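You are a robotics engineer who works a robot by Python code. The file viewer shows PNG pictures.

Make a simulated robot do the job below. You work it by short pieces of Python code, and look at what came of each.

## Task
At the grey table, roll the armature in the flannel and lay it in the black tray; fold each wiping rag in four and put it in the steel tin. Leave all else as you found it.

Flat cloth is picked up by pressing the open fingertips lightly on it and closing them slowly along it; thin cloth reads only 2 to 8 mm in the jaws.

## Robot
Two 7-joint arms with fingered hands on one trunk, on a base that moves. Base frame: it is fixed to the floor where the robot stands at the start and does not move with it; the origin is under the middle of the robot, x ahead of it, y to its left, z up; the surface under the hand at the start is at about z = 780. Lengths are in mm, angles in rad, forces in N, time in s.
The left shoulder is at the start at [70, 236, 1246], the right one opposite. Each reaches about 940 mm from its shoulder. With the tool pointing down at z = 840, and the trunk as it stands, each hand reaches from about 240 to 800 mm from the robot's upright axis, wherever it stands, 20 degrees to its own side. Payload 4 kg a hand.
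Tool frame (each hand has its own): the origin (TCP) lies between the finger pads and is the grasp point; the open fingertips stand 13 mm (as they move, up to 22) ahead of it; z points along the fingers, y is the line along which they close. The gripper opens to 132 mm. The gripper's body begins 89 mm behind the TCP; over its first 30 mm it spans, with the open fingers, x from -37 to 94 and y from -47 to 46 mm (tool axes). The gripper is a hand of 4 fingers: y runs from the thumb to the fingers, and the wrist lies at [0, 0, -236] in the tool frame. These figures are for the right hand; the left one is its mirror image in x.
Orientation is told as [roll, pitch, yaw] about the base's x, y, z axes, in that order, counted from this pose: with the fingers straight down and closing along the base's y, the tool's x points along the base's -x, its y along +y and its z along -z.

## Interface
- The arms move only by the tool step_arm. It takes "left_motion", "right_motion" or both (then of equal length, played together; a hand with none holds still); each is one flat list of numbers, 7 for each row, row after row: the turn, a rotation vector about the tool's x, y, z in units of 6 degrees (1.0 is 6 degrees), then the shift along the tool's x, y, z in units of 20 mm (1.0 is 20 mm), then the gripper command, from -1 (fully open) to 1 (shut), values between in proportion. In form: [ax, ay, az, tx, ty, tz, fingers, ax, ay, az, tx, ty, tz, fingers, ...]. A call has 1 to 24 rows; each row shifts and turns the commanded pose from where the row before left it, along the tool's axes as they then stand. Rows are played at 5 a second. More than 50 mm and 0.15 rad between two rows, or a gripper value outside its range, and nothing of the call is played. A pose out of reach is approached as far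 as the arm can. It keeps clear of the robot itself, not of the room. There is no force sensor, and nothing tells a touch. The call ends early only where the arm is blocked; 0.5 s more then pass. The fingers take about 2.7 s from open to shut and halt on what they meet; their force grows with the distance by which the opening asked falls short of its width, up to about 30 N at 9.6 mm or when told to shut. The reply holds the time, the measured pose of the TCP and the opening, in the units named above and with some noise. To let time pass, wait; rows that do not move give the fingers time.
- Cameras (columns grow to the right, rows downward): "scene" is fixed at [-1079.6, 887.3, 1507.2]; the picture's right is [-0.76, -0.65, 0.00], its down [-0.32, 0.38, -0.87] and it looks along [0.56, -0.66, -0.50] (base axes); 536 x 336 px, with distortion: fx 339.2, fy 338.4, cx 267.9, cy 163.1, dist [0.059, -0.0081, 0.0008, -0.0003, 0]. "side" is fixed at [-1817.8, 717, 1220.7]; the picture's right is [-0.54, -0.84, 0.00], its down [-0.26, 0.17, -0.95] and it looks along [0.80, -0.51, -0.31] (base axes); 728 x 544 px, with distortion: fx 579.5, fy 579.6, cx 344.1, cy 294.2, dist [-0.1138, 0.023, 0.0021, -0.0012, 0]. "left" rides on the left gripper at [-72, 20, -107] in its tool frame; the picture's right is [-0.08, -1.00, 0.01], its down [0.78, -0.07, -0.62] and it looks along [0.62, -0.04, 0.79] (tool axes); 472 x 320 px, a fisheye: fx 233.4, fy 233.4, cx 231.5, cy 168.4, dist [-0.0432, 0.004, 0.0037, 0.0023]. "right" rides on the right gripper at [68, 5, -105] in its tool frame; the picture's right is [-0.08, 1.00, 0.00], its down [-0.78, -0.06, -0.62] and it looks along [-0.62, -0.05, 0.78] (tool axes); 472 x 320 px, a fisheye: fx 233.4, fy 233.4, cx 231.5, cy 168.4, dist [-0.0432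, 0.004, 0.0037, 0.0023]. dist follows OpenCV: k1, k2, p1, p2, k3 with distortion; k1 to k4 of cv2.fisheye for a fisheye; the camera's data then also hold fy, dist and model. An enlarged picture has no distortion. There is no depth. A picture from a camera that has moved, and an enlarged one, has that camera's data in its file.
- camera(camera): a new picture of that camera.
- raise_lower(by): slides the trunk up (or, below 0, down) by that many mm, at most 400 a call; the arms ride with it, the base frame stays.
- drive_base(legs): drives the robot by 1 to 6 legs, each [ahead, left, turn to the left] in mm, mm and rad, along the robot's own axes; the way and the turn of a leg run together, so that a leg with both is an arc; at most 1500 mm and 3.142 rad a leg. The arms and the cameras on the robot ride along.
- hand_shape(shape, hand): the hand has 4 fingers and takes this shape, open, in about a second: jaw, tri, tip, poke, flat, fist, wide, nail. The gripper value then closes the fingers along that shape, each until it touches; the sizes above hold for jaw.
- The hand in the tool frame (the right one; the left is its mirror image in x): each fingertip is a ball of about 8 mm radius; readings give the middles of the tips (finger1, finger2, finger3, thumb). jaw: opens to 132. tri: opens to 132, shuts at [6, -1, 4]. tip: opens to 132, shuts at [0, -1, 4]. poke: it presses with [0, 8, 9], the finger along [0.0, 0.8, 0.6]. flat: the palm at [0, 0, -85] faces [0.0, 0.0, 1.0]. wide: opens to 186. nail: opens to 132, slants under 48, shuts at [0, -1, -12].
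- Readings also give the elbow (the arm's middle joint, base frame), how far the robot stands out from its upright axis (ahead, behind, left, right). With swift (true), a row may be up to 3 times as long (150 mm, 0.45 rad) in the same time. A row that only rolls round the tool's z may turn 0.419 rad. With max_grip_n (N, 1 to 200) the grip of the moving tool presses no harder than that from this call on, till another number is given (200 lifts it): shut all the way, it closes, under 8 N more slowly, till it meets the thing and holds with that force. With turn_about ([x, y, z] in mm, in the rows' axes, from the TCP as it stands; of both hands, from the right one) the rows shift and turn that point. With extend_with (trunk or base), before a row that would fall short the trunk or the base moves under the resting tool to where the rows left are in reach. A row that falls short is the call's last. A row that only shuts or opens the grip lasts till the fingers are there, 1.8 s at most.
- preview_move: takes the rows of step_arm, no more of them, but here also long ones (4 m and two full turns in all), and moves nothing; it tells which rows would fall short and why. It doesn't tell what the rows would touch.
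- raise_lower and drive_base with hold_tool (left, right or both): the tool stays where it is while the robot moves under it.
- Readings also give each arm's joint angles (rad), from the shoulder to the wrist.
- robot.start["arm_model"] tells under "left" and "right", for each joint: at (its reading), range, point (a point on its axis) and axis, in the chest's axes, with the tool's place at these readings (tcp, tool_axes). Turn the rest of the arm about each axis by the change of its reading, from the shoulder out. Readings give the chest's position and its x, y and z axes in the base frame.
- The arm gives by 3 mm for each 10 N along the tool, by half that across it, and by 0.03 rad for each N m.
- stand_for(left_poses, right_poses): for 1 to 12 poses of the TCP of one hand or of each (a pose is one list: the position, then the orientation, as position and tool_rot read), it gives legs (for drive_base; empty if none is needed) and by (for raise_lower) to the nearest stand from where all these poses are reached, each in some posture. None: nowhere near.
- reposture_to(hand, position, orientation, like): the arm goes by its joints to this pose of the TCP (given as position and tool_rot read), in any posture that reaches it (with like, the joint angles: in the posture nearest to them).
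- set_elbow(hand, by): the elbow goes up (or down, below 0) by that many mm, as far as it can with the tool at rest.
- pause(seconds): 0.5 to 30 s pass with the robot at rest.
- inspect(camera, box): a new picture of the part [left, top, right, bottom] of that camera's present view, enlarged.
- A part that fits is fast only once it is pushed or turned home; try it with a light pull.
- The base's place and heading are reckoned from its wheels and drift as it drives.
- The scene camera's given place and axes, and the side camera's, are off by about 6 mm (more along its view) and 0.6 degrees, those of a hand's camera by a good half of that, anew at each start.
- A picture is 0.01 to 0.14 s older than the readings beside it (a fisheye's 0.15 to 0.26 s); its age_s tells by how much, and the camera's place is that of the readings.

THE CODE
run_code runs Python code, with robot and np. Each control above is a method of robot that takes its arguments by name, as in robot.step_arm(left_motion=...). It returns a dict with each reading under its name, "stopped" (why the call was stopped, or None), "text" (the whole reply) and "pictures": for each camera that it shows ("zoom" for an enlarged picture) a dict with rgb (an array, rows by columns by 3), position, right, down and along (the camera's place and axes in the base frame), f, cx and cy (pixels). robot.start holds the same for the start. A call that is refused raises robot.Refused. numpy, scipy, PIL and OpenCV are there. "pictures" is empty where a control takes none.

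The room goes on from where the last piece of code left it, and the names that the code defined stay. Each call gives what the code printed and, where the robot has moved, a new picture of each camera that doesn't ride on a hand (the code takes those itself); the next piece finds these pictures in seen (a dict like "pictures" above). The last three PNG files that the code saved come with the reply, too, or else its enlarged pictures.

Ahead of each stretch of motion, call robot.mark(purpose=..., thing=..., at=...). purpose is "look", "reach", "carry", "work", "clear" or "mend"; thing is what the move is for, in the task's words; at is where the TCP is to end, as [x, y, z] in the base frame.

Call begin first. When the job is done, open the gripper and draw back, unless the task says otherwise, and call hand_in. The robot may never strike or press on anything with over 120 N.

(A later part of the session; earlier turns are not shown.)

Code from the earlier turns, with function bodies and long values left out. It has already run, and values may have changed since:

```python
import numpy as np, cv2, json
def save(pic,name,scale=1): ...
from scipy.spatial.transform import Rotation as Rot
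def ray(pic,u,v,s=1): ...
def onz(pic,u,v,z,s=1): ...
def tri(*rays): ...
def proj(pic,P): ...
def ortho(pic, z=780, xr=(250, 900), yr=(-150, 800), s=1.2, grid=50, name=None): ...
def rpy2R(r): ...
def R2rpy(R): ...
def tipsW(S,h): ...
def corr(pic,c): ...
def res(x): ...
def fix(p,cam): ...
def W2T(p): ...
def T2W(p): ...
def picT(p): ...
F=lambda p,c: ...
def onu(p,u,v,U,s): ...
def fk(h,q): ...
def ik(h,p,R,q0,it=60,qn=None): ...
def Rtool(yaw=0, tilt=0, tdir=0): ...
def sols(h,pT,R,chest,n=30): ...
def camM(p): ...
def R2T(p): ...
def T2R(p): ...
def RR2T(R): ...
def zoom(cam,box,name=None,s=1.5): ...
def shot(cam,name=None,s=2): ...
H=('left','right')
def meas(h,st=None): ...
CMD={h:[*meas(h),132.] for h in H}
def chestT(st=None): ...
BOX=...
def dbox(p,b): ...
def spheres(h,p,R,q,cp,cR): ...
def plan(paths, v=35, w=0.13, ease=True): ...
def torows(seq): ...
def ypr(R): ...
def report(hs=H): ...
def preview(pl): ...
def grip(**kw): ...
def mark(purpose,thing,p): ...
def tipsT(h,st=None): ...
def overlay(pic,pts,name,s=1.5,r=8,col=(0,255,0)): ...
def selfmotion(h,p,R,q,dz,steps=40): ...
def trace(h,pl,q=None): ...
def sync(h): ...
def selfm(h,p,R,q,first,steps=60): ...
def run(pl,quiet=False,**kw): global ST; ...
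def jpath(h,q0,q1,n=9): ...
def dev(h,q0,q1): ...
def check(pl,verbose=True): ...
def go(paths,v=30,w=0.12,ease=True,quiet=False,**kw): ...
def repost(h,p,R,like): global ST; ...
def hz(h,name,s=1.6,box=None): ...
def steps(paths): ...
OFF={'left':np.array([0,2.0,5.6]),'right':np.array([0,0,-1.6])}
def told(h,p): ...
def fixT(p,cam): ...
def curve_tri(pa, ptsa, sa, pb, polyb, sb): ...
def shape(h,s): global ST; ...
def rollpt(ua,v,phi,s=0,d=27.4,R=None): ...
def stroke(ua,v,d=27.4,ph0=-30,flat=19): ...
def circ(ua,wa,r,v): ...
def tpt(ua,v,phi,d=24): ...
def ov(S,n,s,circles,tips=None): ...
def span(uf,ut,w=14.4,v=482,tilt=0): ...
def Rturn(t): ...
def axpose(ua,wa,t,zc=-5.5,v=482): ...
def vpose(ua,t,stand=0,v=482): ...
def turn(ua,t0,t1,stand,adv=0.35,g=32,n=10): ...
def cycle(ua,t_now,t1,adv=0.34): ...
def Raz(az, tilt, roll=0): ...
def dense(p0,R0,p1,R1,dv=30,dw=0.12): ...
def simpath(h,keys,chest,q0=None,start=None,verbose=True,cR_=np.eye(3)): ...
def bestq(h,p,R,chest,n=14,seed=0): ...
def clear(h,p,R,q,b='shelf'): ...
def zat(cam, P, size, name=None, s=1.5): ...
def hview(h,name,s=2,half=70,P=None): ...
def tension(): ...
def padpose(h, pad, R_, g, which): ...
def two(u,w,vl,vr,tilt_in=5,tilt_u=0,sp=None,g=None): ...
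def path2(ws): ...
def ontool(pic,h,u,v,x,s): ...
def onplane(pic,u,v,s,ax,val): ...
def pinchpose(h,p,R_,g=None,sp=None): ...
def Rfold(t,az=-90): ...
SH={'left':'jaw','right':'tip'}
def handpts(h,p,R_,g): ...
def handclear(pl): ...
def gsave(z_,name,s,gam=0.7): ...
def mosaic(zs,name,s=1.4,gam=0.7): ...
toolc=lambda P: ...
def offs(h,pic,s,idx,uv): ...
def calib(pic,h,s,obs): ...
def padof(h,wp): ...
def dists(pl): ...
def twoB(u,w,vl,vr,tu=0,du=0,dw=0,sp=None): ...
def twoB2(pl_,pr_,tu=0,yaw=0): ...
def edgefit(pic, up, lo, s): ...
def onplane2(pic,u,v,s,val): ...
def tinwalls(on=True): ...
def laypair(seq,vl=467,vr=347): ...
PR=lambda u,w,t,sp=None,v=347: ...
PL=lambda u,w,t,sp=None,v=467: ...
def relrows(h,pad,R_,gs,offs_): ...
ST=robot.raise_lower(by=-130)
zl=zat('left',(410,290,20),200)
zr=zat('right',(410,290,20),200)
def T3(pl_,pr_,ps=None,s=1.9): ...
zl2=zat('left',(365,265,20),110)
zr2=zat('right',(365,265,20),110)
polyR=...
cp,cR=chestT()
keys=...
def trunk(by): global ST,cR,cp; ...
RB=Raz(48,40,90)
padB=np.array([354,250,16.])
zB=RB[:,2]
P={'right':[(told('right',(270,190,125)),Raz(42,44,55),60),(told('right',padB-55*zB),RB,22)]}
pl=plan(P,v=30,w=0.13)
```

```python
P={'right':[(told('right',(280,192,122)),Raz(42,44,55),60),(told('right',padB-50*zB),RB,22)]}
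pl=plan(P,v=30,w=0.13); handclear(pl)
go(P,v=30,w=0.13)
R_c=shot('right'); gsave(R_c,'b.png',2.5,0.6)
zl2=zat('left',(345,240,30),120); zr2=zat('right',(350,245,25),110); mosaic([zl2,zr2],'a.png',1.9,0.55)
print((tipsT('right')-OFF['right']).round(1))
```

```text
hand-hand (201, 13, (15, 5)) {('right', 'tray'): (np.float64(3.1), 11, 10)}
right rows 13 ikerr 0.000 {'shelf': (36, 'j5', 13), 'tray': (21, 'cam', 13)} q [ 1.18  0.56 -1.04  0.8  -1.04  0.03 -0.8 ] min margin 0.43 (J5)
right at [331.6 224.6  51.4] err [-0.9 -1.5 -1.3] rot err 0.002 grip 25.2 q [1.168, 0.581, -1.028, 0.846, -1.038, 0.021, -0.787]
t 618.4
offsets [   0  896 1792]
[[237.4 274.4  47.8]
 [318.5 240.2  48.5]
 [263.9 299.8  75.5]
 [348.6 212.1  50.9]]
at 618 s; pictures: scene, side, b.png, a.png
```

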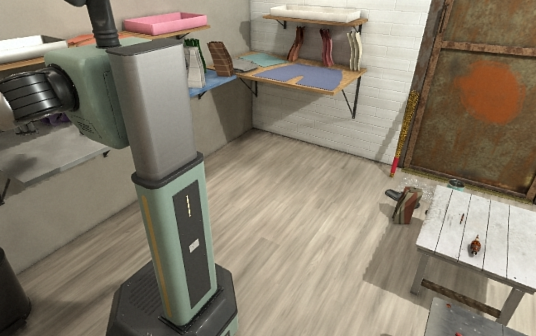

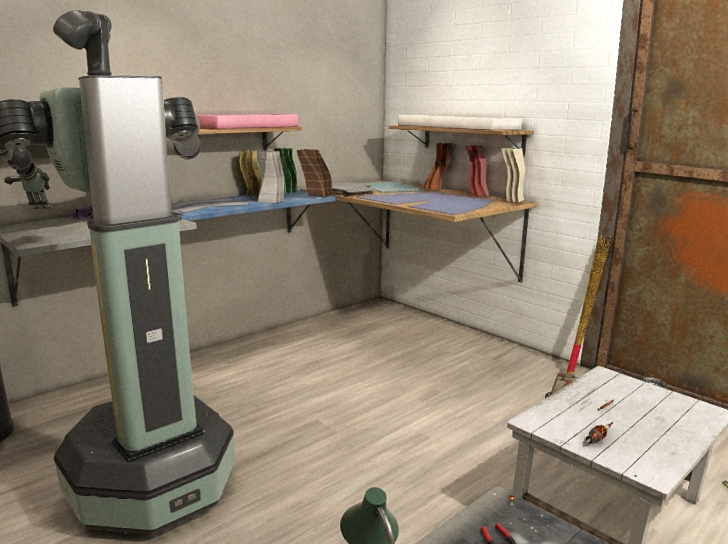

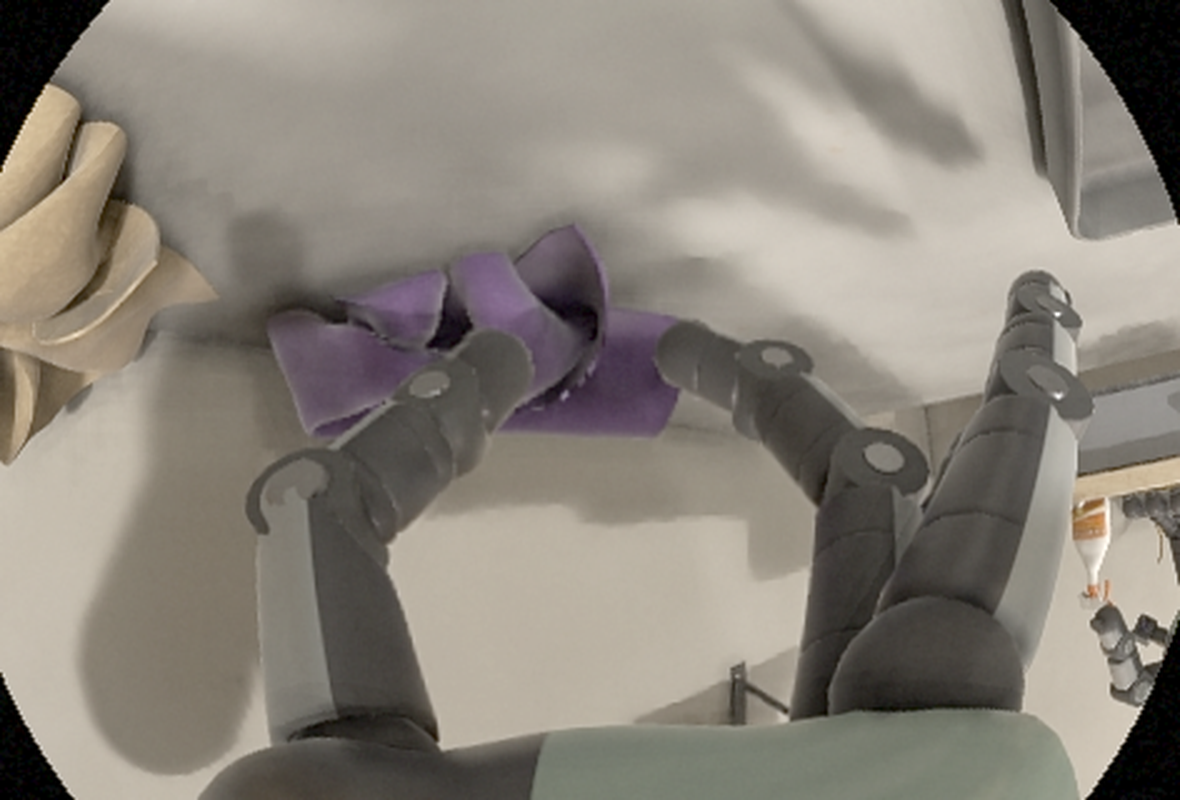

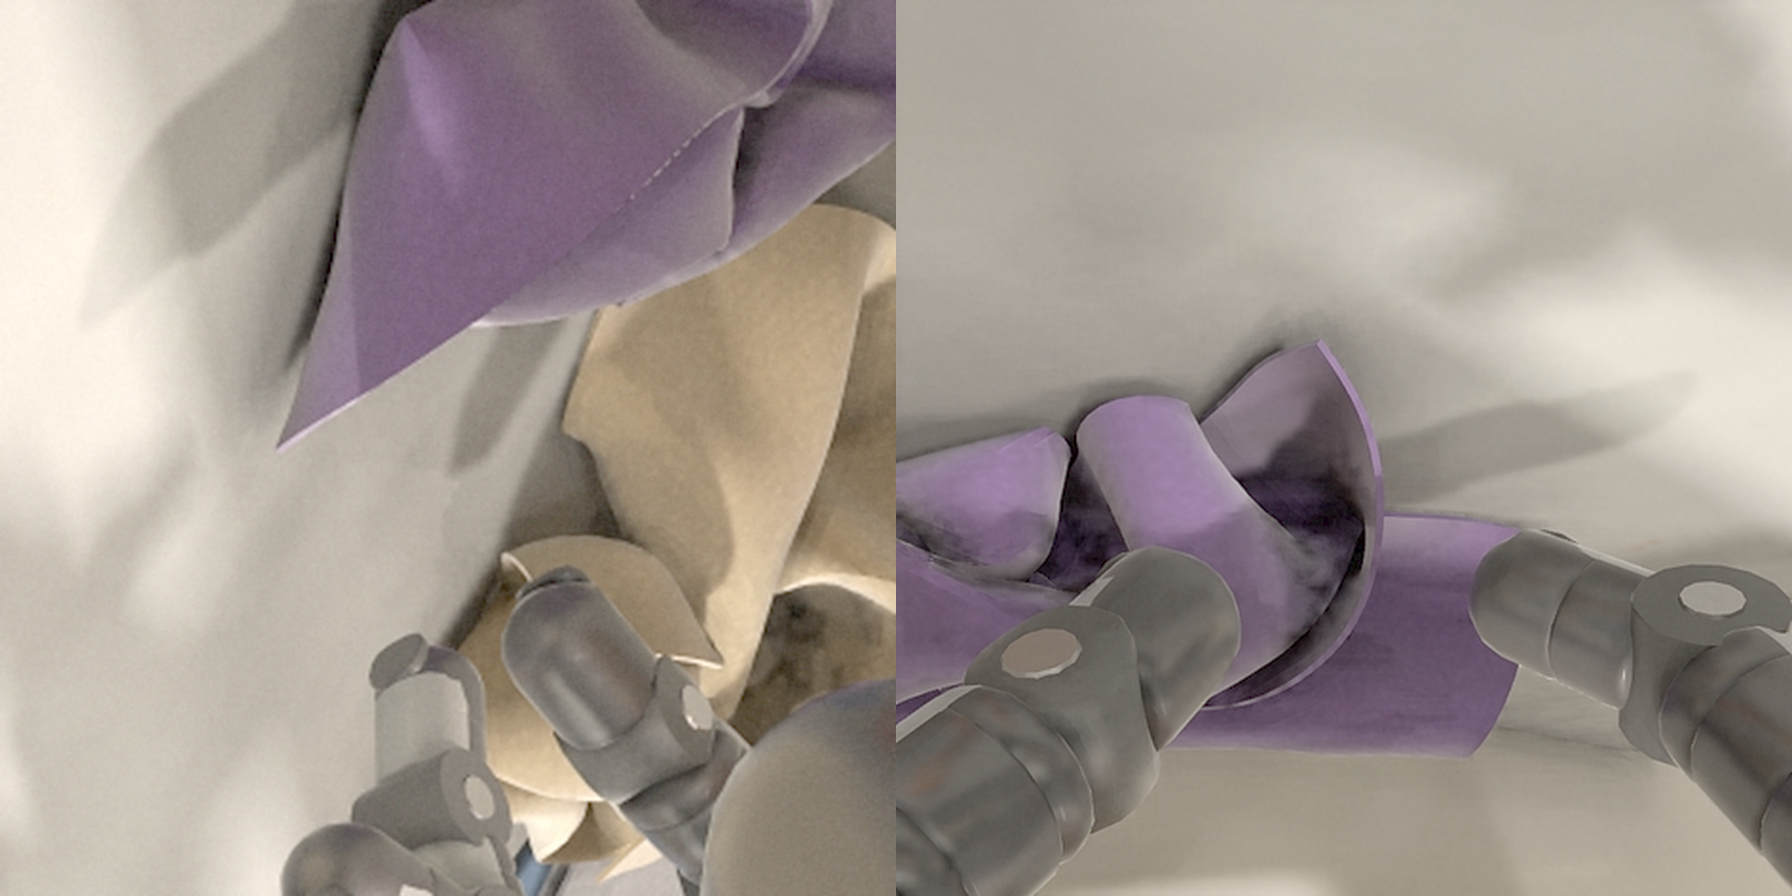

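```python
cl=calib(zl2,'right',1.9,[(3,(552,638))]); cr=calib(zr2,'right',1.9,[(3,(1180-896,608)),(1,(1528-896,592))])
print(offs('right',zl2,1.9,1,(425,688)))
print('corner',tri(ray(cl,277,450,1.9),ray(cr,1320-896,341,1.9)))
polyR=[(x-896,y) for x,y in [(1320,341),(1345,375),(1365,420),(1378,470),(1381,520),(1372,570),(1350,625),(1310,670),(1260,697),(1205,708)]]
o=curve_tri(cl,[(277,450),(310,425),(360,395),(420,358),(475,320),(540,272),(630,198)],1.9,cr,polyR,1.9)
for px in [(1320,341),(1262,358),(1200,418)]: print('low hem',onz(cr,px[0]-896,px[1],2,1.9).round(),onz(cr,px[0]-896,px[1],6,1.9).round())
o=curve_tri(cl,[(480,323),(540,320),(600,308),(680,280)],1.9,cr,[(x-896,y) for x,y in [(1140,397),(1185,405),(1205,440),(1245,490),(1290,540),(1320,590)]],1.9)
for px in [(300,385),(320,320),(338,240),(352,150)]: print('foot',onz(cl,px[0],px[1],7,1.9).round())
```

```text
offsets [[-4.2, -2.2, 0.2]]
offsets [[-1.7, 0.8, -2.5], [-1.2, 1.0, 0.4]]
[-3.3 -1.9  0.9]
corner (array([347.09, 236.66,   6.09]), [0.5, 0.5])
(277, 450) [346.6 238.2   7.2] [0.0, 0.0]
(310, 425) [348.1 246.2  13.2] [0.0, 0.0]
(360, 395) [351.8 253.1  20.3] [0.0, 0.0]
(420, 358) [357.6 258.4  27.1] [0.1, 0.1]
(475, 320) [364.2 262.   32.4] [0.1, 0.1]
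(540, 272) [373.1 264.9  37.8] [0.0, 0.0]
(630, 198) [388.5 265.5  42.9] [0.0, 0.0]
low hem [351. 241.   2.] [346. 236.   6.]
low hem [360. 238.   2.] [355. 233.   6.]
low hem [381. 242.   2.] [375. 237.   6.]
(480, 323) [368.8 254.3  30. ] [0.0, 0.0]
(540, 320) [370.1 255.9  35.3] [3.2, 3.2]
(600, 308) [372.9 256.6  38.5] [7.2, 7.2]
(680, 280) [377.6 258.9  42.2] [12.6, 12.6]
foot [355. 244.   7.]
foot [362. 251.   7.]
foot [369. 262.   7.]
foot [375. 274.   7.]
at 618 s; pictures: none, as the robot has not moved
```

```python
RB=Raz(48,40,92); zB=RB[:,2]
ctr=np.array([362.5,256.5,14.])
tcp=told('right',ctr-4.5*zB+RB[:,1]*1)+[0.9,1.5,1.0]
go({'right':[(tcp-20*zB,RB,15,12),(tcp,RB,14,8)]},v=12,w=0.1)
print((tipsT('right')-OFF['right']).round(1))
zl2=zat('left',(355,250,20),90); zr2=zat('right',(360,252,16),90); mosaic([zl2,zr2],'a.png',1.8,0.55)
```

```text
right rows 7 ikerr 0.001 {'shelf': (31, 'j5', 3), 'table': (27, 'cam', 7), 'tray': (21, 'cam', 2)} q [ 1.26  0.33 -1.16  0.39 -0.96  0.16 -0.89] min margin 0.35 (J4)
right at [361.5 254.2  15.8] err [ 0.8 -2.3 -1.1] rot err 0.003 grip 10.5 q [1.232, 0.368, -1.126, 0.468, -0.962, 0.127, -0.878]
t 620.4
[[283.8 302.2   5.7]
 [356.9 260.2  15.4]
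 [305.6 328.8  36.9]
 [370.8 247.1  14.5]]
offsets [   0  849 1698]
at 620 s; pictures: scene, side, a.png
```

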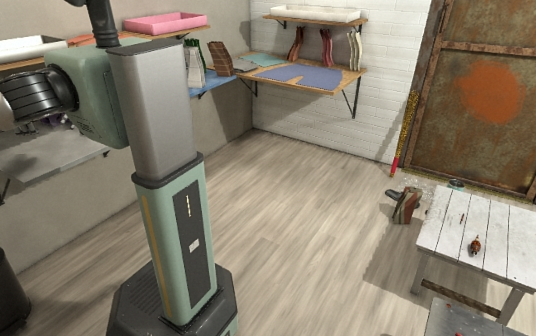

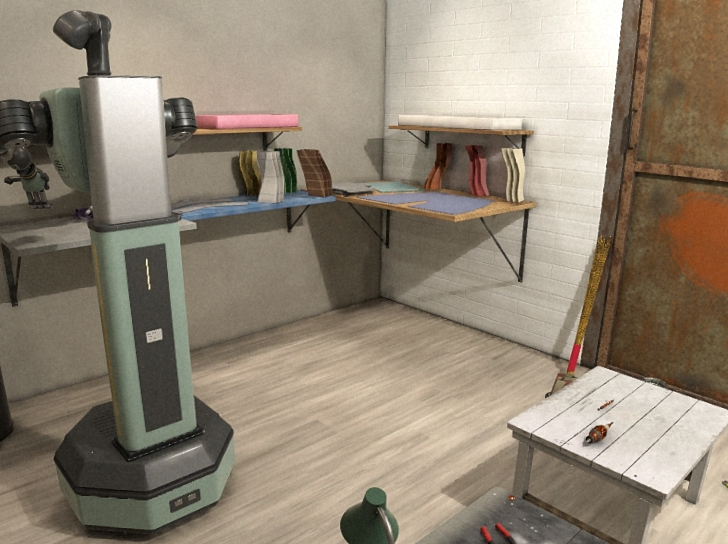

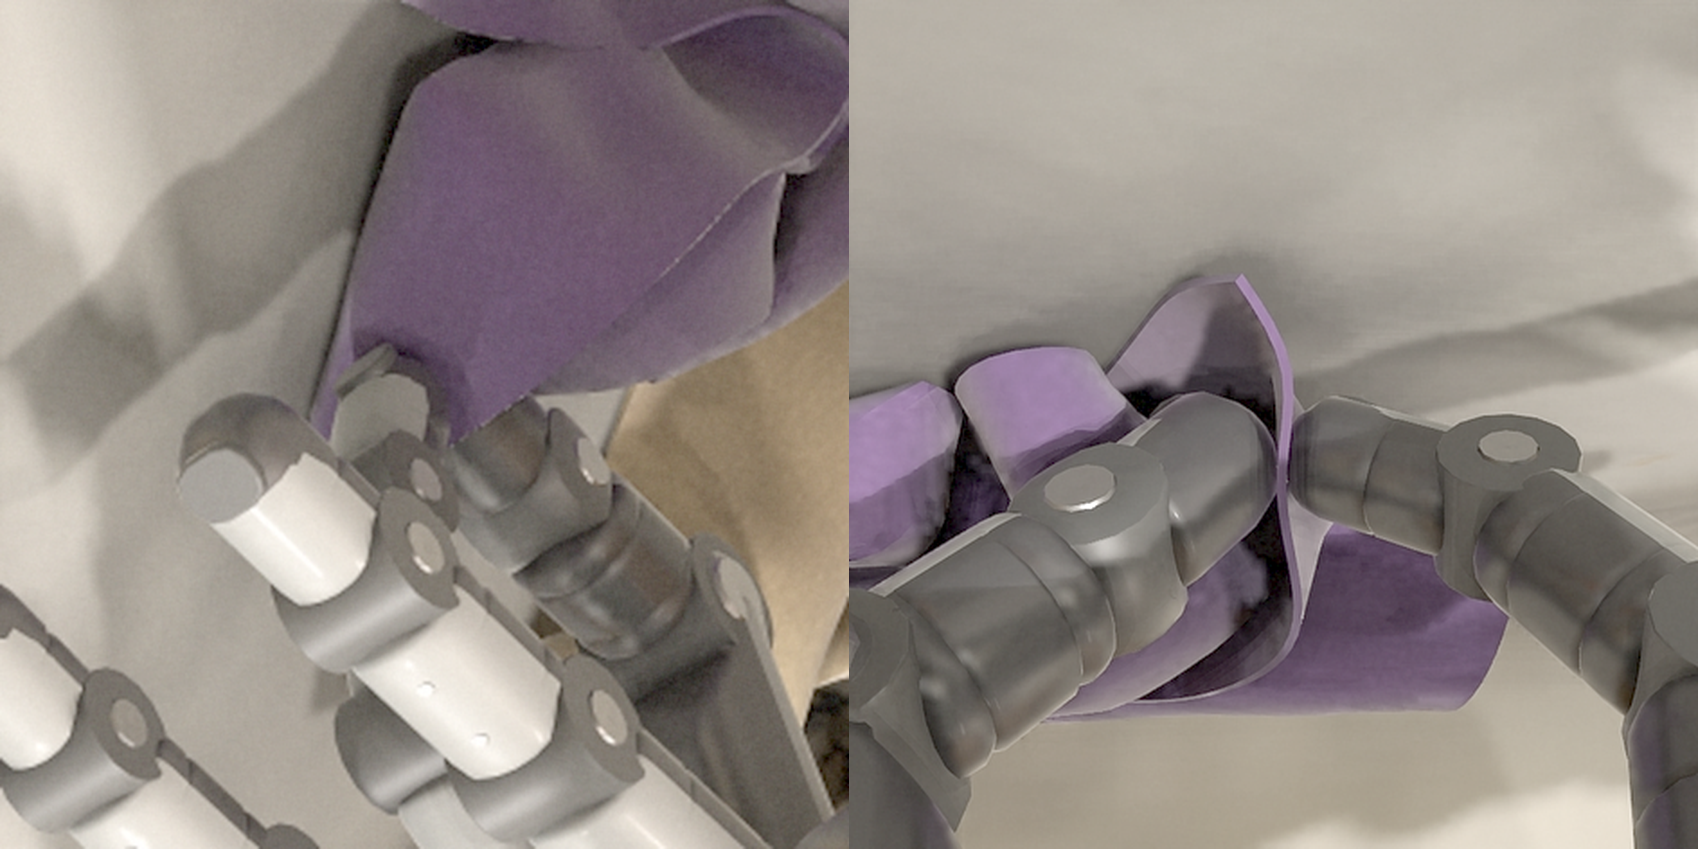

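```python
p0=CMD['right'][0]
run(steps({'right':[(p0+1.5*zB,RB,0),(p0+1.5*zB,RB,-18),(p0+1.5*zB,RB,-18),(p0+1.5*zB,RB,-18)]}),max_grip_n=14)
zr2=zat('right',(360,252,16),90); 
mark('carry','purple rag: lift it out by its corner',(135,420,370))
go({'right':[(p0+[-6,0,14],RB,None,10),(p0+[-22,6,52],RB,None,16)]},v=16,w=0.1)
print((tipsT('right')-OFF['right']).round(1))
zl2=zat('left',(365,270,40),190); zr3=hview('right',None,half=75); mosaic([zr2,zl2,zr3],'a.png',1.3,0.55)
```

```text
right at [361.3 255.7  15.2] err [-0.1 -1.6 -0.5] rot err 0.006 grip 6.6 q [1.246, 0.346, -1.145, 0.419, -0.967, 0.155, -0.885]
t 621.7
right rows 6 ikerr 0.001 {'shelf': (24, 'j5', 5), 'table': (26, 'cam', 0), 'tray': (25, 'cam', 3)} q [ 1.19  0.51 -1.    0.83 -1.06 -0.04 -0.73] min margin 0.32 (J4)
right at [337.7 260.1  67.8] err [-1.  -2.4 -1.1] rot err 0.002 grip 5.4 q [1.18, 0.538, -1.007, 0.878, -1.049, -0.04, -0.7]
t 623.5
[[271.2 303.2  53.5]
 [335.1 266.2  67.1]
 [295.5 328.1  83.2]
 [346.2 254.2  67.6]]
offsets [   0  613 1226 1839]
at 624 s; pictures: scene, side, a.png
```

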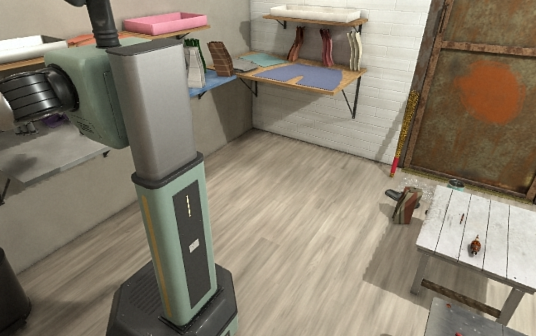

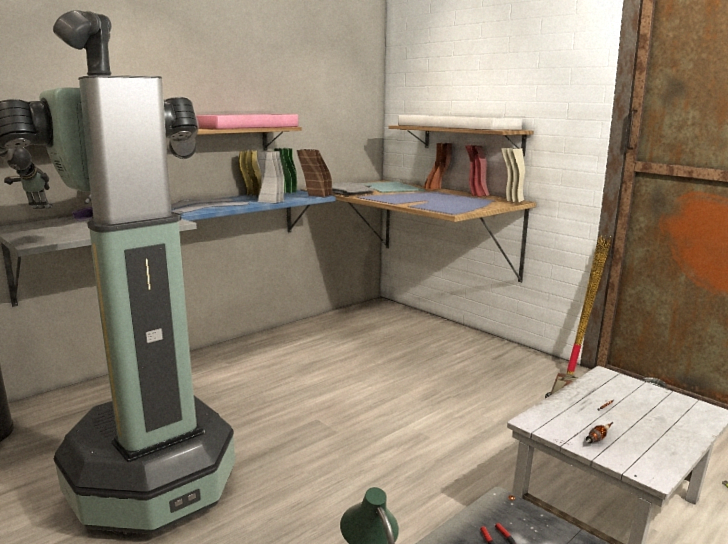

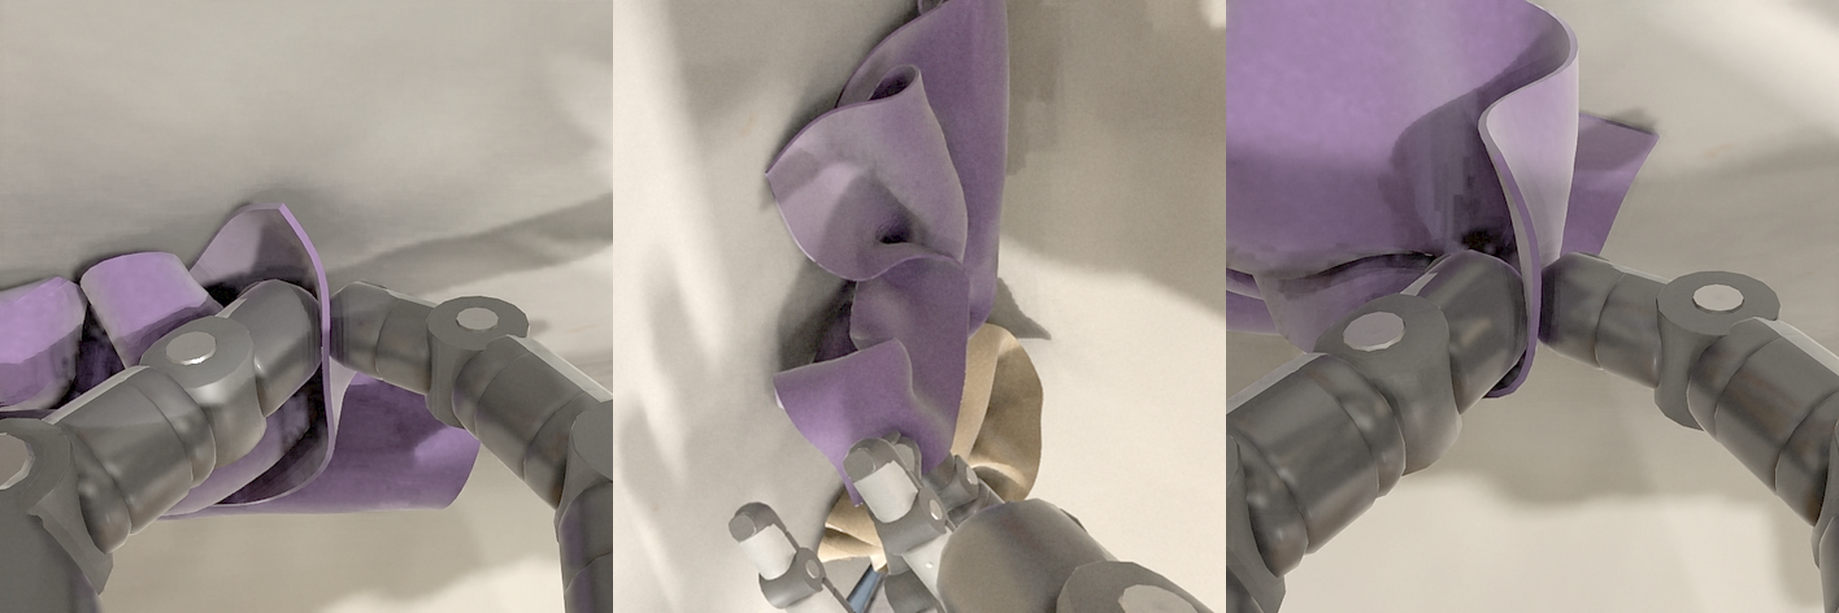

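```python
report(); cp,cR=chestT(); print(cp)
keysR=[('a',(290,300,115),Raz(52,40,92)),('b',(215,360,205),Raz(62,38,90)),('c',(150,400,310),Raz(76,34,90))]
r_=simpath('right',keysR,cp); q_=r_[-1][4]
r_=simpath('right',[('c',(150,400,360),Raz(76,34,90)),('d',(130,410,375),Raz(90,30,90))],cp+[0,0,50],q0=q_)
r_=simpath('left',[('l1',(130,560,140),Raz(-45,62,-45)),('l2',(90,580,125),Raz(-55,72,-90))],cp)
```

```text
left at [176.  508.4 150.1] err [-4.  -1.6 -1.2] rot err 0.004 grip 59.4 q [1.168, 0.778, -1.251, 2.011, -0.833, -0.613, -1.374]
right at [337.7 260.1  67.8] err [-1.  -2.4 -1.1] rot err 0.002 grip 5.4 q [1.18, 0.538, -1.007, 0.878, -1.049, -0.04, -0.7]
[-440.61  459.92  415.  ]
a        e0.000 mg 0.32 J5 (31, 'wrist', 'shelf') [ 1.15  0.61 -0.95  1.19 -1.15 -0.12 -0.54] elbow [-95.  44. 310.]
b        e0.000 mg 0.08 J5 (37, 'wrist', 'shelf') [ 1.25  0.62 -0.9   1.48 -1.39 -0.09 -0.37] elbow [-87.  40. 341.]
c        e0.000 mg 0.03 J5  [ 1.65  0.61 -1.18  1.57 -1.44  0.26 -0.28] elbow [-76.  46. 451.]
c        e0.000 mg 0.03 J5  [ 1.65  0.61 -1.18  1.57 -1.44  0.26 -0.28] elbow [-76.  46. 501.]
d        e0.000 mg 0.03 J5  [ 1.83  0.54 -1.4   1.47 -1.44  0.48 -0.5 ] elbow [-74.  70. 552.]
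l1       e0.000 mg 0.38 J4  [ 0.83  1.09 -1.14  2.13 -0.37 -0.33 -1.07] elbow [-230.  989.  301.]
l2       e0.000 mg 0.42 J4  [ 0.6   1.21 -1.1   2.1  -0.12  0.04 -0.53] elbow [-280. 1009.  303.]
at 624 s; pictures: none, as the robot has not moved
```

```python
shape('left','tip'); SH['left']='tip'
P={'right':[(told('right',(290,300,115)),Raz(52,41,92),None),(told('right',(212,360,205)),Raz(64,42,90),None),(told('right',(145,405,320)),Raz(80,42,90),None)],
   'left':[(told('left',(135,555,145)),Raz(-44,60,-35),100),(told('left',(105,580,130)),Raz(-52,68,-68),70),(told('left',(85,590,120)),Raz(-58,74,-90),50)]}
pl=plan(P,v=26,w=0.13); handclear(pl)
go(P,v=26,w=0.13)
trunk(50)
L=shot('left'); R_c=shot('right'); mosaic([L,R_c],'b.png',1.8,0.6)
z1=zat('scene',(140,420,200),420); z2=zat('side',(140,420,200),420); mosaic([z1,z2],'a.png',1.3,0.6)
```

```text
left tip None [[-23.0, 99.5, -8.8], [-0.4, 73.4, 4.7], [23.1, 98.3, -8.2], [-0.1, -73.7, 3.7]]
hand-hand (175, 10, (0, 5)) {}
left rows 17 ikerr 0.001 {} q [ 0.6   1.25 -1.12  2.06 -0.09  0.17 -0.54] min margin 0.36 (J4)
right rows 17 ikerr 0.001 {'shelf': (24, 'j5', 0), 'tray': (38, 'cam', 0)} q [ 1.51  0.64 -1.    1.59 -1.43  0.27 -0.37] min margin 0.03 (J5)
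right at [144.6 403.3 317.2] err [-0.4 -1.7 -1.2] rot err 0.002 grip 5.4 q [1.665, 0.724, -1.255, 1.649, -1.243, 0.389, -0.305]
left at [ 82.4 589.9 123.6] err [-2.6 -2.1 -2. ] rot err 0.005 grip 51.3 q [0.581, 1.25, -1.103, 2.082, -0.086, 0.148, -0.557]
t 629.1
trunk None [-441.  461.  464.] 50.4
offsets [   0  849 1698]
offsets [   0  696 1642]
at 634 s; pictures: scene, side, b.png, a.png
```

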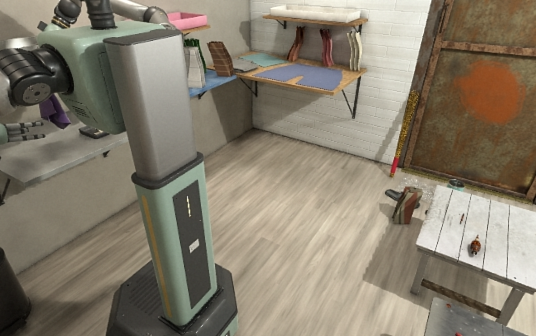

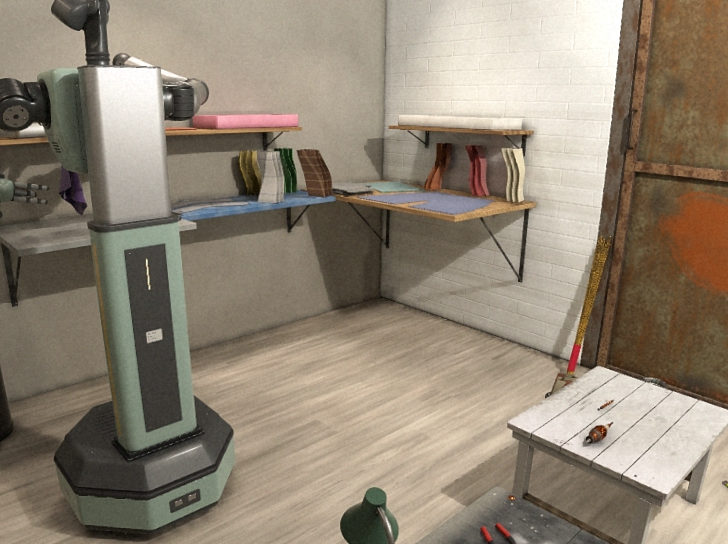

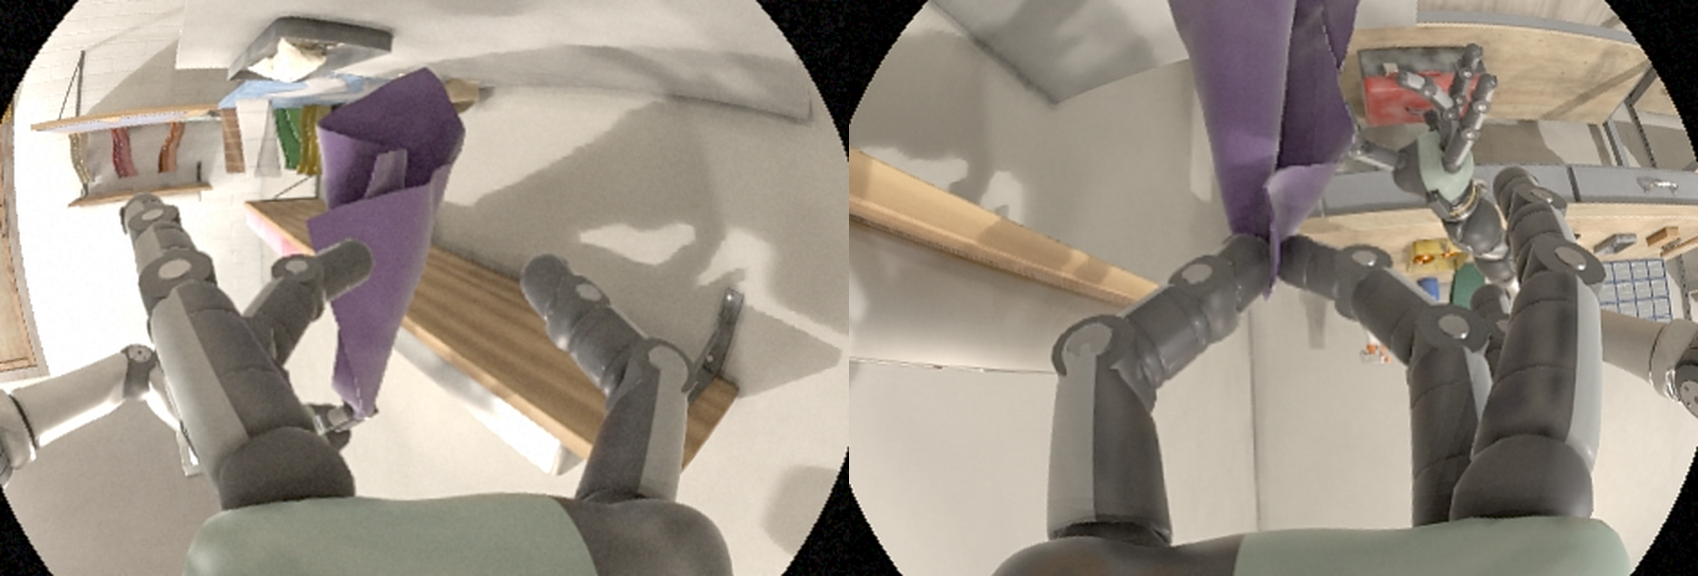

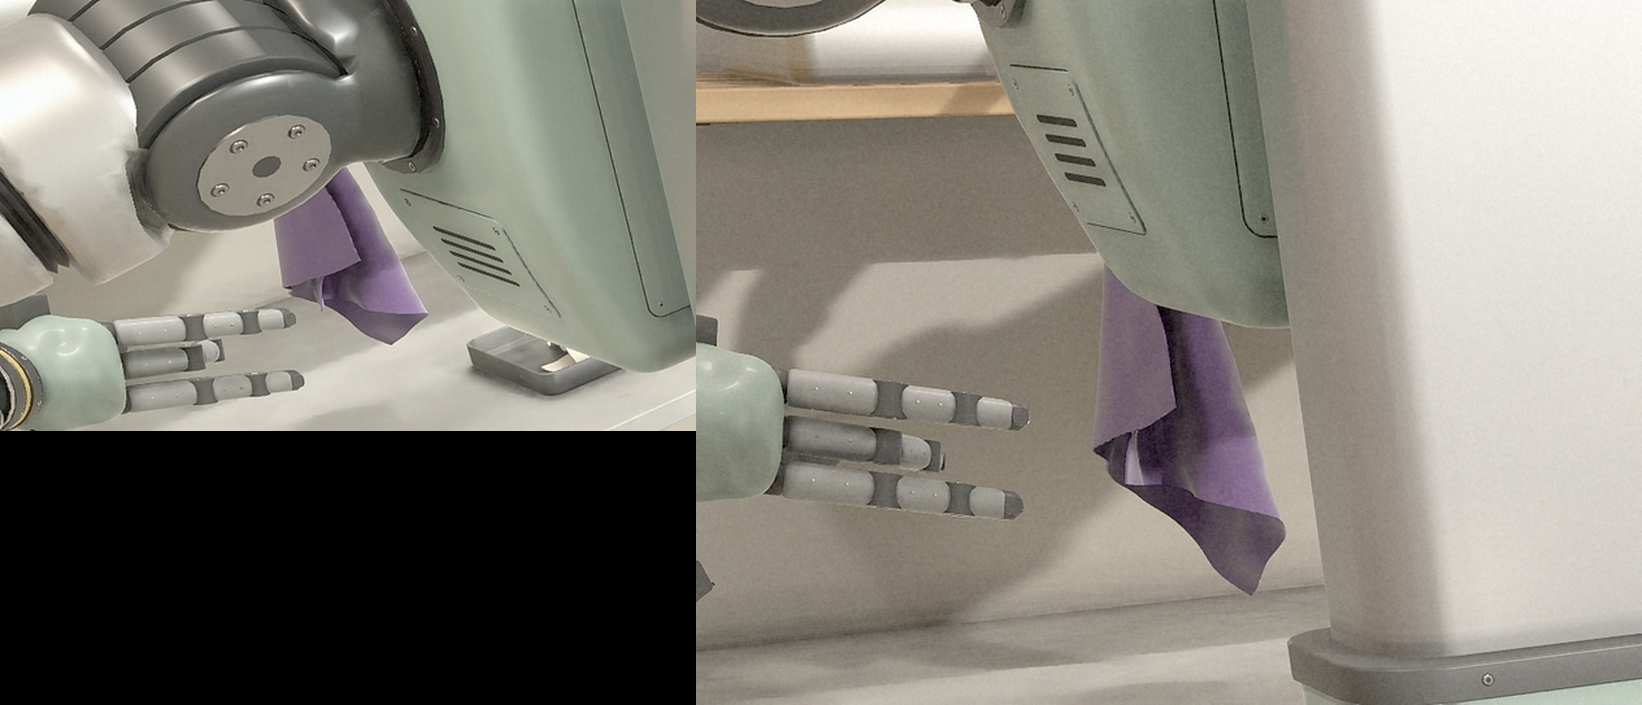

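```python
zl=zat('left',(140,415,150),260); zs=zat('side',(140,420,150),220); zc=zat('scene',(140,420,150),220); mosaic([zl,zs],'a.png',1.5,0.5)
zr=zoom('right',[170,0,300,150]); mosaic([zc,zr],'b.png',1.7,0.5)
```

```text
offsets [   0  708 1800]
offsets [   0  911 1713]
at 634 s; pictures: a.png, b.png
```

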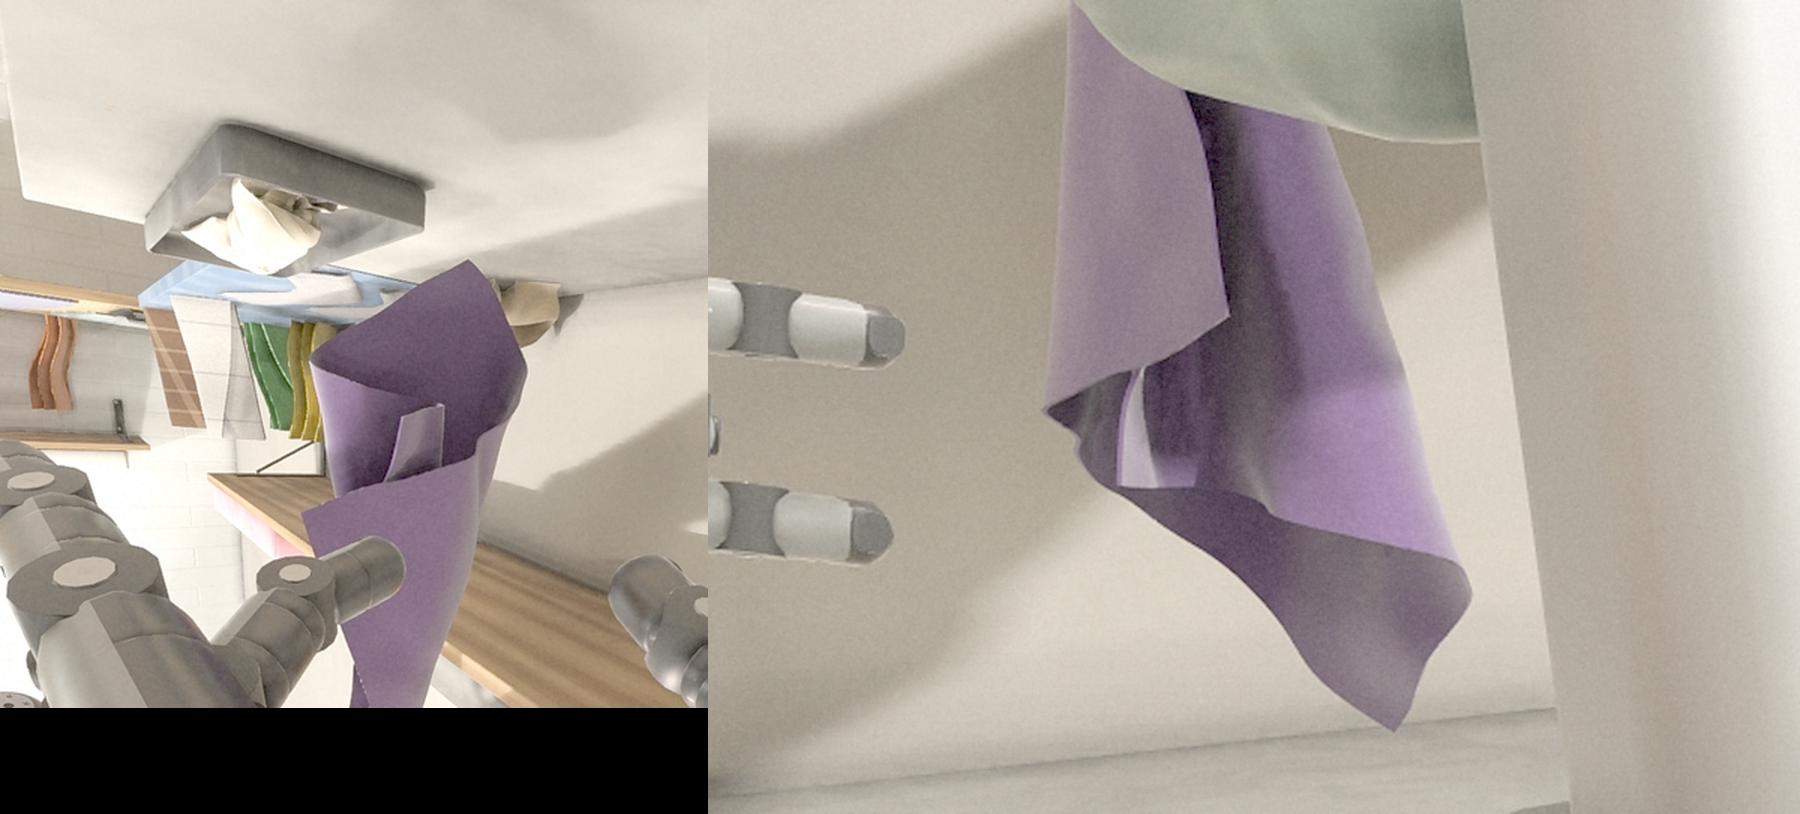

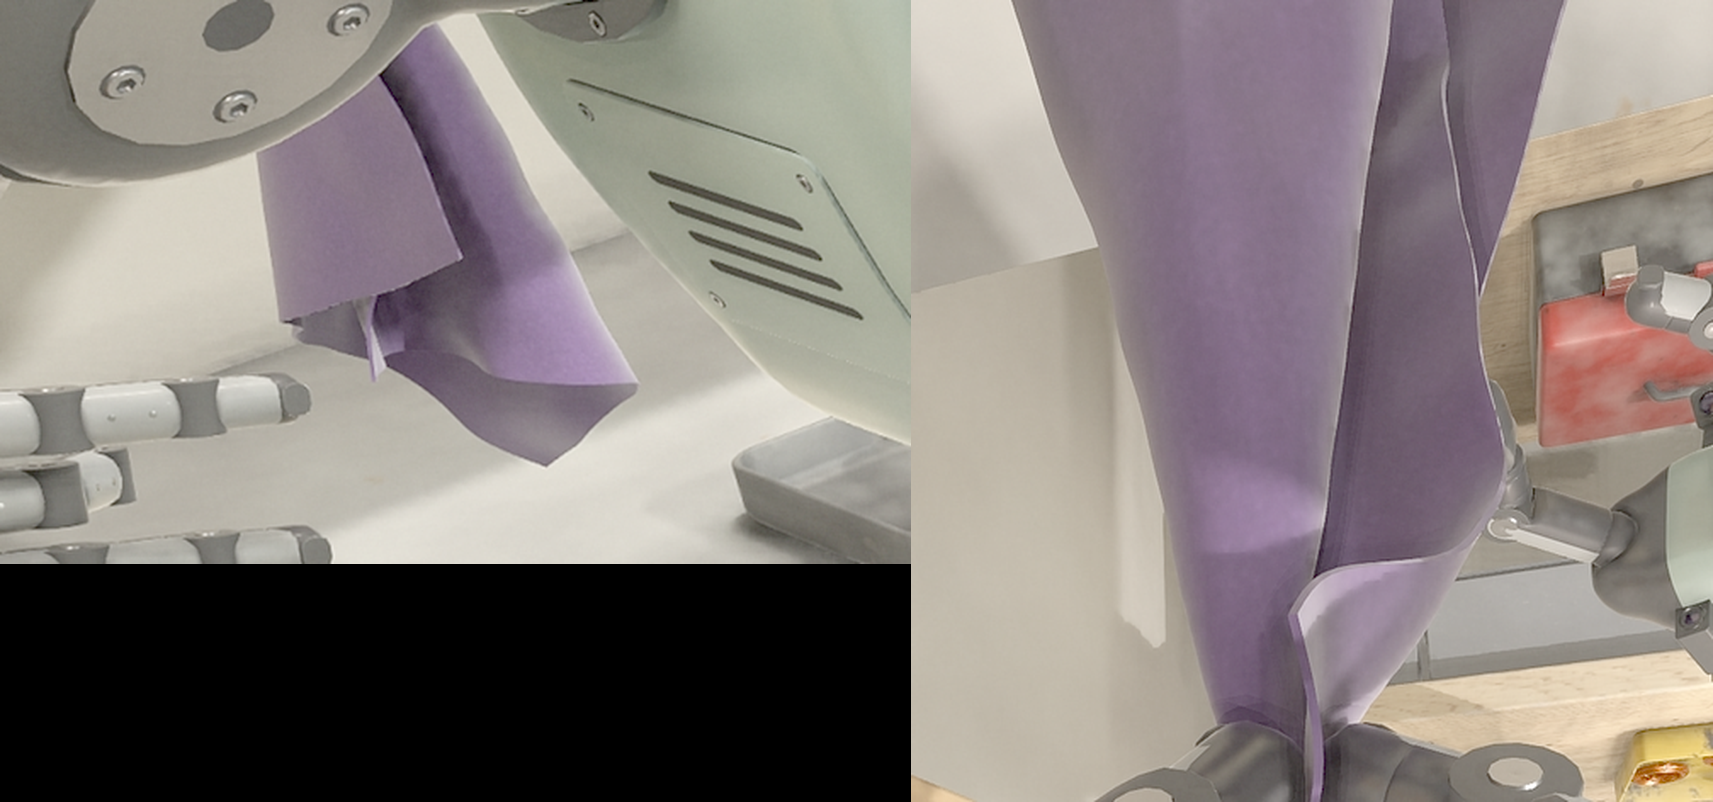

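```python
def T3(pl_=None,ps=None,pc=None):
    rs=[]
    if pl_: rs.append(ray(zl,pl_[0],pl_[1],1.5))
    if ps: rs.append(ray(zs,ps[0]-708,ps[1],1.5))
    if pc: rs.append(ray(zc,pc[0],pc[1],1.7))
    p,e=tri(*rs); return p.round(1),e
print('C',T3((302,513),(1228,316),(461,258)),T3((302,513),(1228,316)))
print('inner',T3((443,405),(1117,487),(374,381)))
print('diag',T3((470,260),(1396,731),(547,465)))
print('side hem'); o=curve_tri(zl,[(302,513),(316,555),(345,630),(355,680)],1.5,zs,[(x-708,y) for x,y in [(1228,316),(1220,255),(1208,170),(1185,92),(1170,0)]],1.5)
print('bottom hem'); o=curve_tri(zl,[(302,513),(335,497),(385,482),(430,470),(475,455)],1.5,zs,[(x-708,y) for x,y in [(1228,316),(1190,342),(1140,368),(1090,385),(1045,410)]],1.5)
print('inner lobe hem'); o=curve_tri(zl,[(312,358),(340,375),(380,388),(420,402)],1.5,zs,[(x-708,y) for x,y in [(1472,595),(1455,558),(1380,540),(1270,513),(1230,490),(1195,486),(1117,487)]],1.5)
print(meas('right')[0]-OFF['right'], zl['position'])
```

```text
C (array([ 83.5, 440.5, 179.7]), [1.8, 1.2, 0.9]) (array([ 83.3, 440. , 179.5]), [1.4, 1.4])
inner (array([139.4, 456.9, 130.7]), [1.1, 2.6, 2.5])
diag (array([196.6, 382.8,  55. ]), [2.3, 2.0, 0.8])
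side hem
(302, 513) [ 83.3 440.  179.5] [1.4, 1.4]
(316, 555) [ 89.3 438.7 197.4] [0.2, 0.2]
(345, 630) [104.  437.2 237.4] [0.1, 0.1]
(355, 680) [106.8 439.2 260.5] [4.0, 4.0]
bottom hem
(302, 513) [ 79.2 451.4 175.7] [0.0, 0.0]
(335, 497) [ 81.4 482.2 163.8] [0.0, 0.0]
(385, 482) [101.6 481.7 158.8] [0.2, 0.2]
(430, 470) [124.7 475.8 155.4] [0.6, 0.6]
(475, 455) [152.  468.2 151. ] [1.7, 1.7]
inner lobe hem
(312, 358) [104.2 395.4 114.7] [0.0, 0.0]
(340, 375) [110.7 413.7 121.1] [0.1, 0.1]
(380, 388) [124.9 426.3 125.3] [0.0, 0.0]
(420, 402) [142.7 432.1 129.8] [0.0, 0.0]
[145.22 403.07 367.9 ] [  3.51 681.83 126.9 ]
at 634 s; pictures: none, as the robot has not moved
```

```python
cp,cR=chestT(); Rz180=Rot.from_euler('z',180,degrees=True).as_matrix()
def twoF(u,w,vl,vr,tin=8,tu=0,sp=None,flip=('right',),tuF=None):
    out={}
    for h,v_,sg in (('left',vl,-1),('right',vr,1)):
        tx,ty=(tuF if (h in flip and tuF is not None) else tu),sg*tin; R_=Rtool(90,np.hypot(tx,ty),np.degrees(np.arctan2(ty,tx)))
        if h in flip: R_=R_@Rz180
        out[h]=pinchpose(h,(u,v_,w),R_,None,sp)
    return out
keys=[('turn1',(145,405,370),Raz(75,36,125)),('turn',(145,405,370),Raz(70,30,165))]
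for nm,a in [('spread',(185,340,685,467,20,15)),('s2',(160,262,685,467,12,5)),('s3',(25,135,685,467,8,0)),('s4',(-78,118,685,467,8,0)),('s5',(85,15,685,467,8,0))]:
    wp=twoF(*a)['right']; keys.append((nm,wp[0],wp[1]))
r_=simpath('right',keys,cp)
```

```text
turn1    e0.000 mg 0.09 J5  [ 1.68  0.64 -1.21  1.62 -1.38  0.29  0.39] elbow [-83.  38. 508.]
turn     e0.001 mg 0.02 J5  [ 1.75  0.58 -1.27  1.59 -1.45  0.25  1.2 ] elbow [-76.  57. 528.]
spread   e0.001 mg 0.02 J5  [ 1.77  0.33 -1.36  1.4  -1.45  0.07  2.68] elbow [-46. 138. 538.]
s2       e0.000 mg 0.02 J5  [ 1.77  0.22 -1.57  1.3  -1.44  0.2   2.68] elbow [-37. 177. 535.]
s3       e0.021 mg 0.02 J5  [ 1.5   0.31 -1.54  1.74 -1.45 -0.03  2.98] elbow [-36. 147. 443.]
s4       e0.193 mg 0.02 J5  [ 1.32  0.42 -1.46  1.99 -1.45 -0.13  2.98] elbow [-55. 110. 387.]
s5       e0.138 mg 0.15 J5  [ 1.29  0.22 -1.58  1.35 -1.31 -0.18  2.66] elbow [-43. 177. 370.]
at 634 s; pictures: none, as the robot has not moved
```

```python
for tl,az,ro in [(60,88,270),(60,75,262),(50,80,262)]:
    print('---',tl,az,ro)
    keys=[('turn1',(145,405,370),Raz(75,36,125)),('turn',(145,405,370),Raz(70,32,165)),('t2',(160,430,365),Raz(74,42,215))]
    for nm,a in [('spread',(185,467,340)),('s2',(160,467,262)),('s3',(25,467,135)),('s4',(-78,467,118)),('s5',(85,467,18))]:
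        R_=Raz(az,tl,ro); keys.append((nm,a,R_))
    r_=simpath('right',keys,cp)
```

```text
--- 60 88 270
turn1    e0.000 mg 0.09 J5  [ 1.68  0.64 -1.21  1.62 -1.38  0.29  0.39] elbow [-83.  38. 508.]
turn     e0.001 mg 0.02 J5  [ 1.7   0.6  -1.21  1.62 -1.44  0.22  1.19] elbow [-77.  50. 516.]
t2       e0.000 mg 0.12 J5  [ 1.54  0.61 -1.07  1.6  -1.34  0.2   1.95] elbow [-75.  46. 471.]
spread   e0.001 mg 0.22 J5  [ 1.31  0.52 -0.92  1.35 -1.24  0.38  2.46] elbow [-68.  72. 403.]
s2       e0.000 mg 0.32 J5  [ 1.13  0.58 -0.93  1.47 -1.15  0.32  2.42] elbow [-92.  54. 353.]
s3       e0.000 mg 0.56 J5  [ 0.7   0.77 -0.93  1.9  -0.91  0.13  2.39] elbow [-189.   -1.  274.]
s4       e0.000 mg 0.32 J4  [ 0.49  0.91 -0.93  2.19 -0.77 -0.02  2.39] elbow [-249.  -36.  268.]
s5       e0.000 mg 0.60 J5 (12, 'palm', 'tray') [ 0.72  0.59 -1.05  1.41 -0.86  0.26  2.06] elbow [-163.   53.  247.]
--- 60 75 262
turn1    e0.000 mg 0.09 J5  [ 1.68  0.64 -1.21  1.62 -1.38  0.29  0.39] elbow [-83.  38. 508.]
turn     e0.001 mg 0.02 J5  [ 1.7   0.6  -1.21  1.62 -1.44  0.22  1.19] elbow [-77.  50. 516.]
t2       e0.000 mg 0.12 J5  [ 1.54  0.61 -1.07  1.6  -1.34  0.2   1.95] elbow [-75.  46. 471.]
spread   e0.000 mg 0.37 J5  [ 1.22  0.61 -0.88  1.61 -1.09  0.15  2.6 ] elbow [-89.  43. 381.]
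s2       e0.000 mg 0.48 J7  [ 1.04  0.67 -0.91  1.71 -0.98  0.09  2.53] elbow [-116.   28.  337.]
s3       e0.000 mg 0.45 J4  [ 0.63  0.85 -0.96  2.06 -0.7  -0.1   2.39] elbow [-215.  -21.  274.]
s4       e0.000 mg 0.20 J4  [ 0.41  0.98 -1.    2.32 -0.53 -0.25  2.3 ] elbow [-273.  -50.  273.]
s5       e0.000 mg 0.85 J5 (20, 'palm', 'tray') [ 0.6   0.67 -1.05  1.61 -0.62  0.07  2.09] elbow [-198.   28.  236.]
--- 50 80 262
turn1    e0.000 mg 0.09 J5  [ 1.68  0.64 -1.21  1.62 -1.38  0.29  0.39] elbow [-83.  38. 508.]
turn     e0.001 mg 0.02 J5  [ 1.7   0.6  -1.21  1.62 -1.44  0.22  1.19] elbow [-77.  50. 516.]
t2       e0.000 mg 0.12 J5  [ 1.54  0.61 -1.07  1.6  -1.34  0.2   1.95] elbow [-75.  46. 471.]
spread   e0.000 mg 0.19 J5  [ 1.39  0.52 -0.98  1.45 -1.28  0.2   2.54] elbow [-64.  72. 426.]
s2       e0.000 mg 0.29 J5  [ 1.22  0.59 -1.    1.59 -1.17  0.12  2.51] elbow [-85.  53. 376.]
s3       e0.000 mg 0.49 J4  [ 0.83  0.79 -1.04  2.03 -0.93 -0.12  2.5 ] elbow [-170.   -3.  297.]
s4       e0.000 mg 0.20 J4  [ 0.65  0.9  -1.07  2.31 -0.82 -0.3   2.51] elbow [-220.  -33.  286.]
s5       e0.000 mg 0.67 J5 (32, 'palm', 'tray') [ 0.76  0.64 -1.13  1.59 -0.8  -0.02  2.16] elbow [-161.   40.  260.]
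at 634 s; pictures: none, as the robot has not moved
```

```python
mark('reach','second corner of the purple rag',(176,468,190))
P={'right':[(told('right',(145,405,370)),Raz(75,37,125),None),(told('right',(145,405,370)),Raz(70,33,163),None)],
   'left':[(told('left',(95,578,176)),Raz(-58,74,-90),46),(told('left',(108,562,184)),Raz(-58,74,-90),40)]}
pl=plan(P,v=20,w=0.12); handclear(pl)
go(P,v=20,w=0.12)
ST=robot.pause(seconds=0.6)
L=shot('left'); R_c=shot('right'); mosaic([L,R_c],'b.png',1.8,0.6)
zl=zat('left',(160,440,170),200); zs=zat('side',(150,440,160),220); zc=zat('scene',(150,440,160),220); mosaic([zl,zs],'a.png',1.5,0.5); gsave(zc,'c.png',1.7,0.5)
```

```text
hand-hand (191, 5, (10, 10)) {}
left rows 14 ikerr 0.000 {} q [ 0.67  1.15 -1.1   2.03 -0.17  0.1  -0.51] min margin 0.45 (J4)
right rows 14 ikerr 0.001 {} q [ 1.68  0.61 -1.18  1.63 -1.44  0.21  1.15] min margin 0.02 (J5)
right at [143.5 403.4 366.6] err [-1.5 -1.6 -1.8] rot err 0.004 grip 5.4 q [1.843, 0.675, -1.436, 1.7, -1.248, 0.321, 1.232]
left at [105.2 562.4 187.2] err [-2.8 -1.6 -2.4] rot err 0.006 grip 39.6 q [0.658, 1.159, -1.103, 2.056, -0.154, 0.082, -0.529]
t 637.1
offsets [   0  849 1698]
offsets [   0  708 1800]
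at 642 s; pictures: scene, side, b.png, a.png, c.png
```

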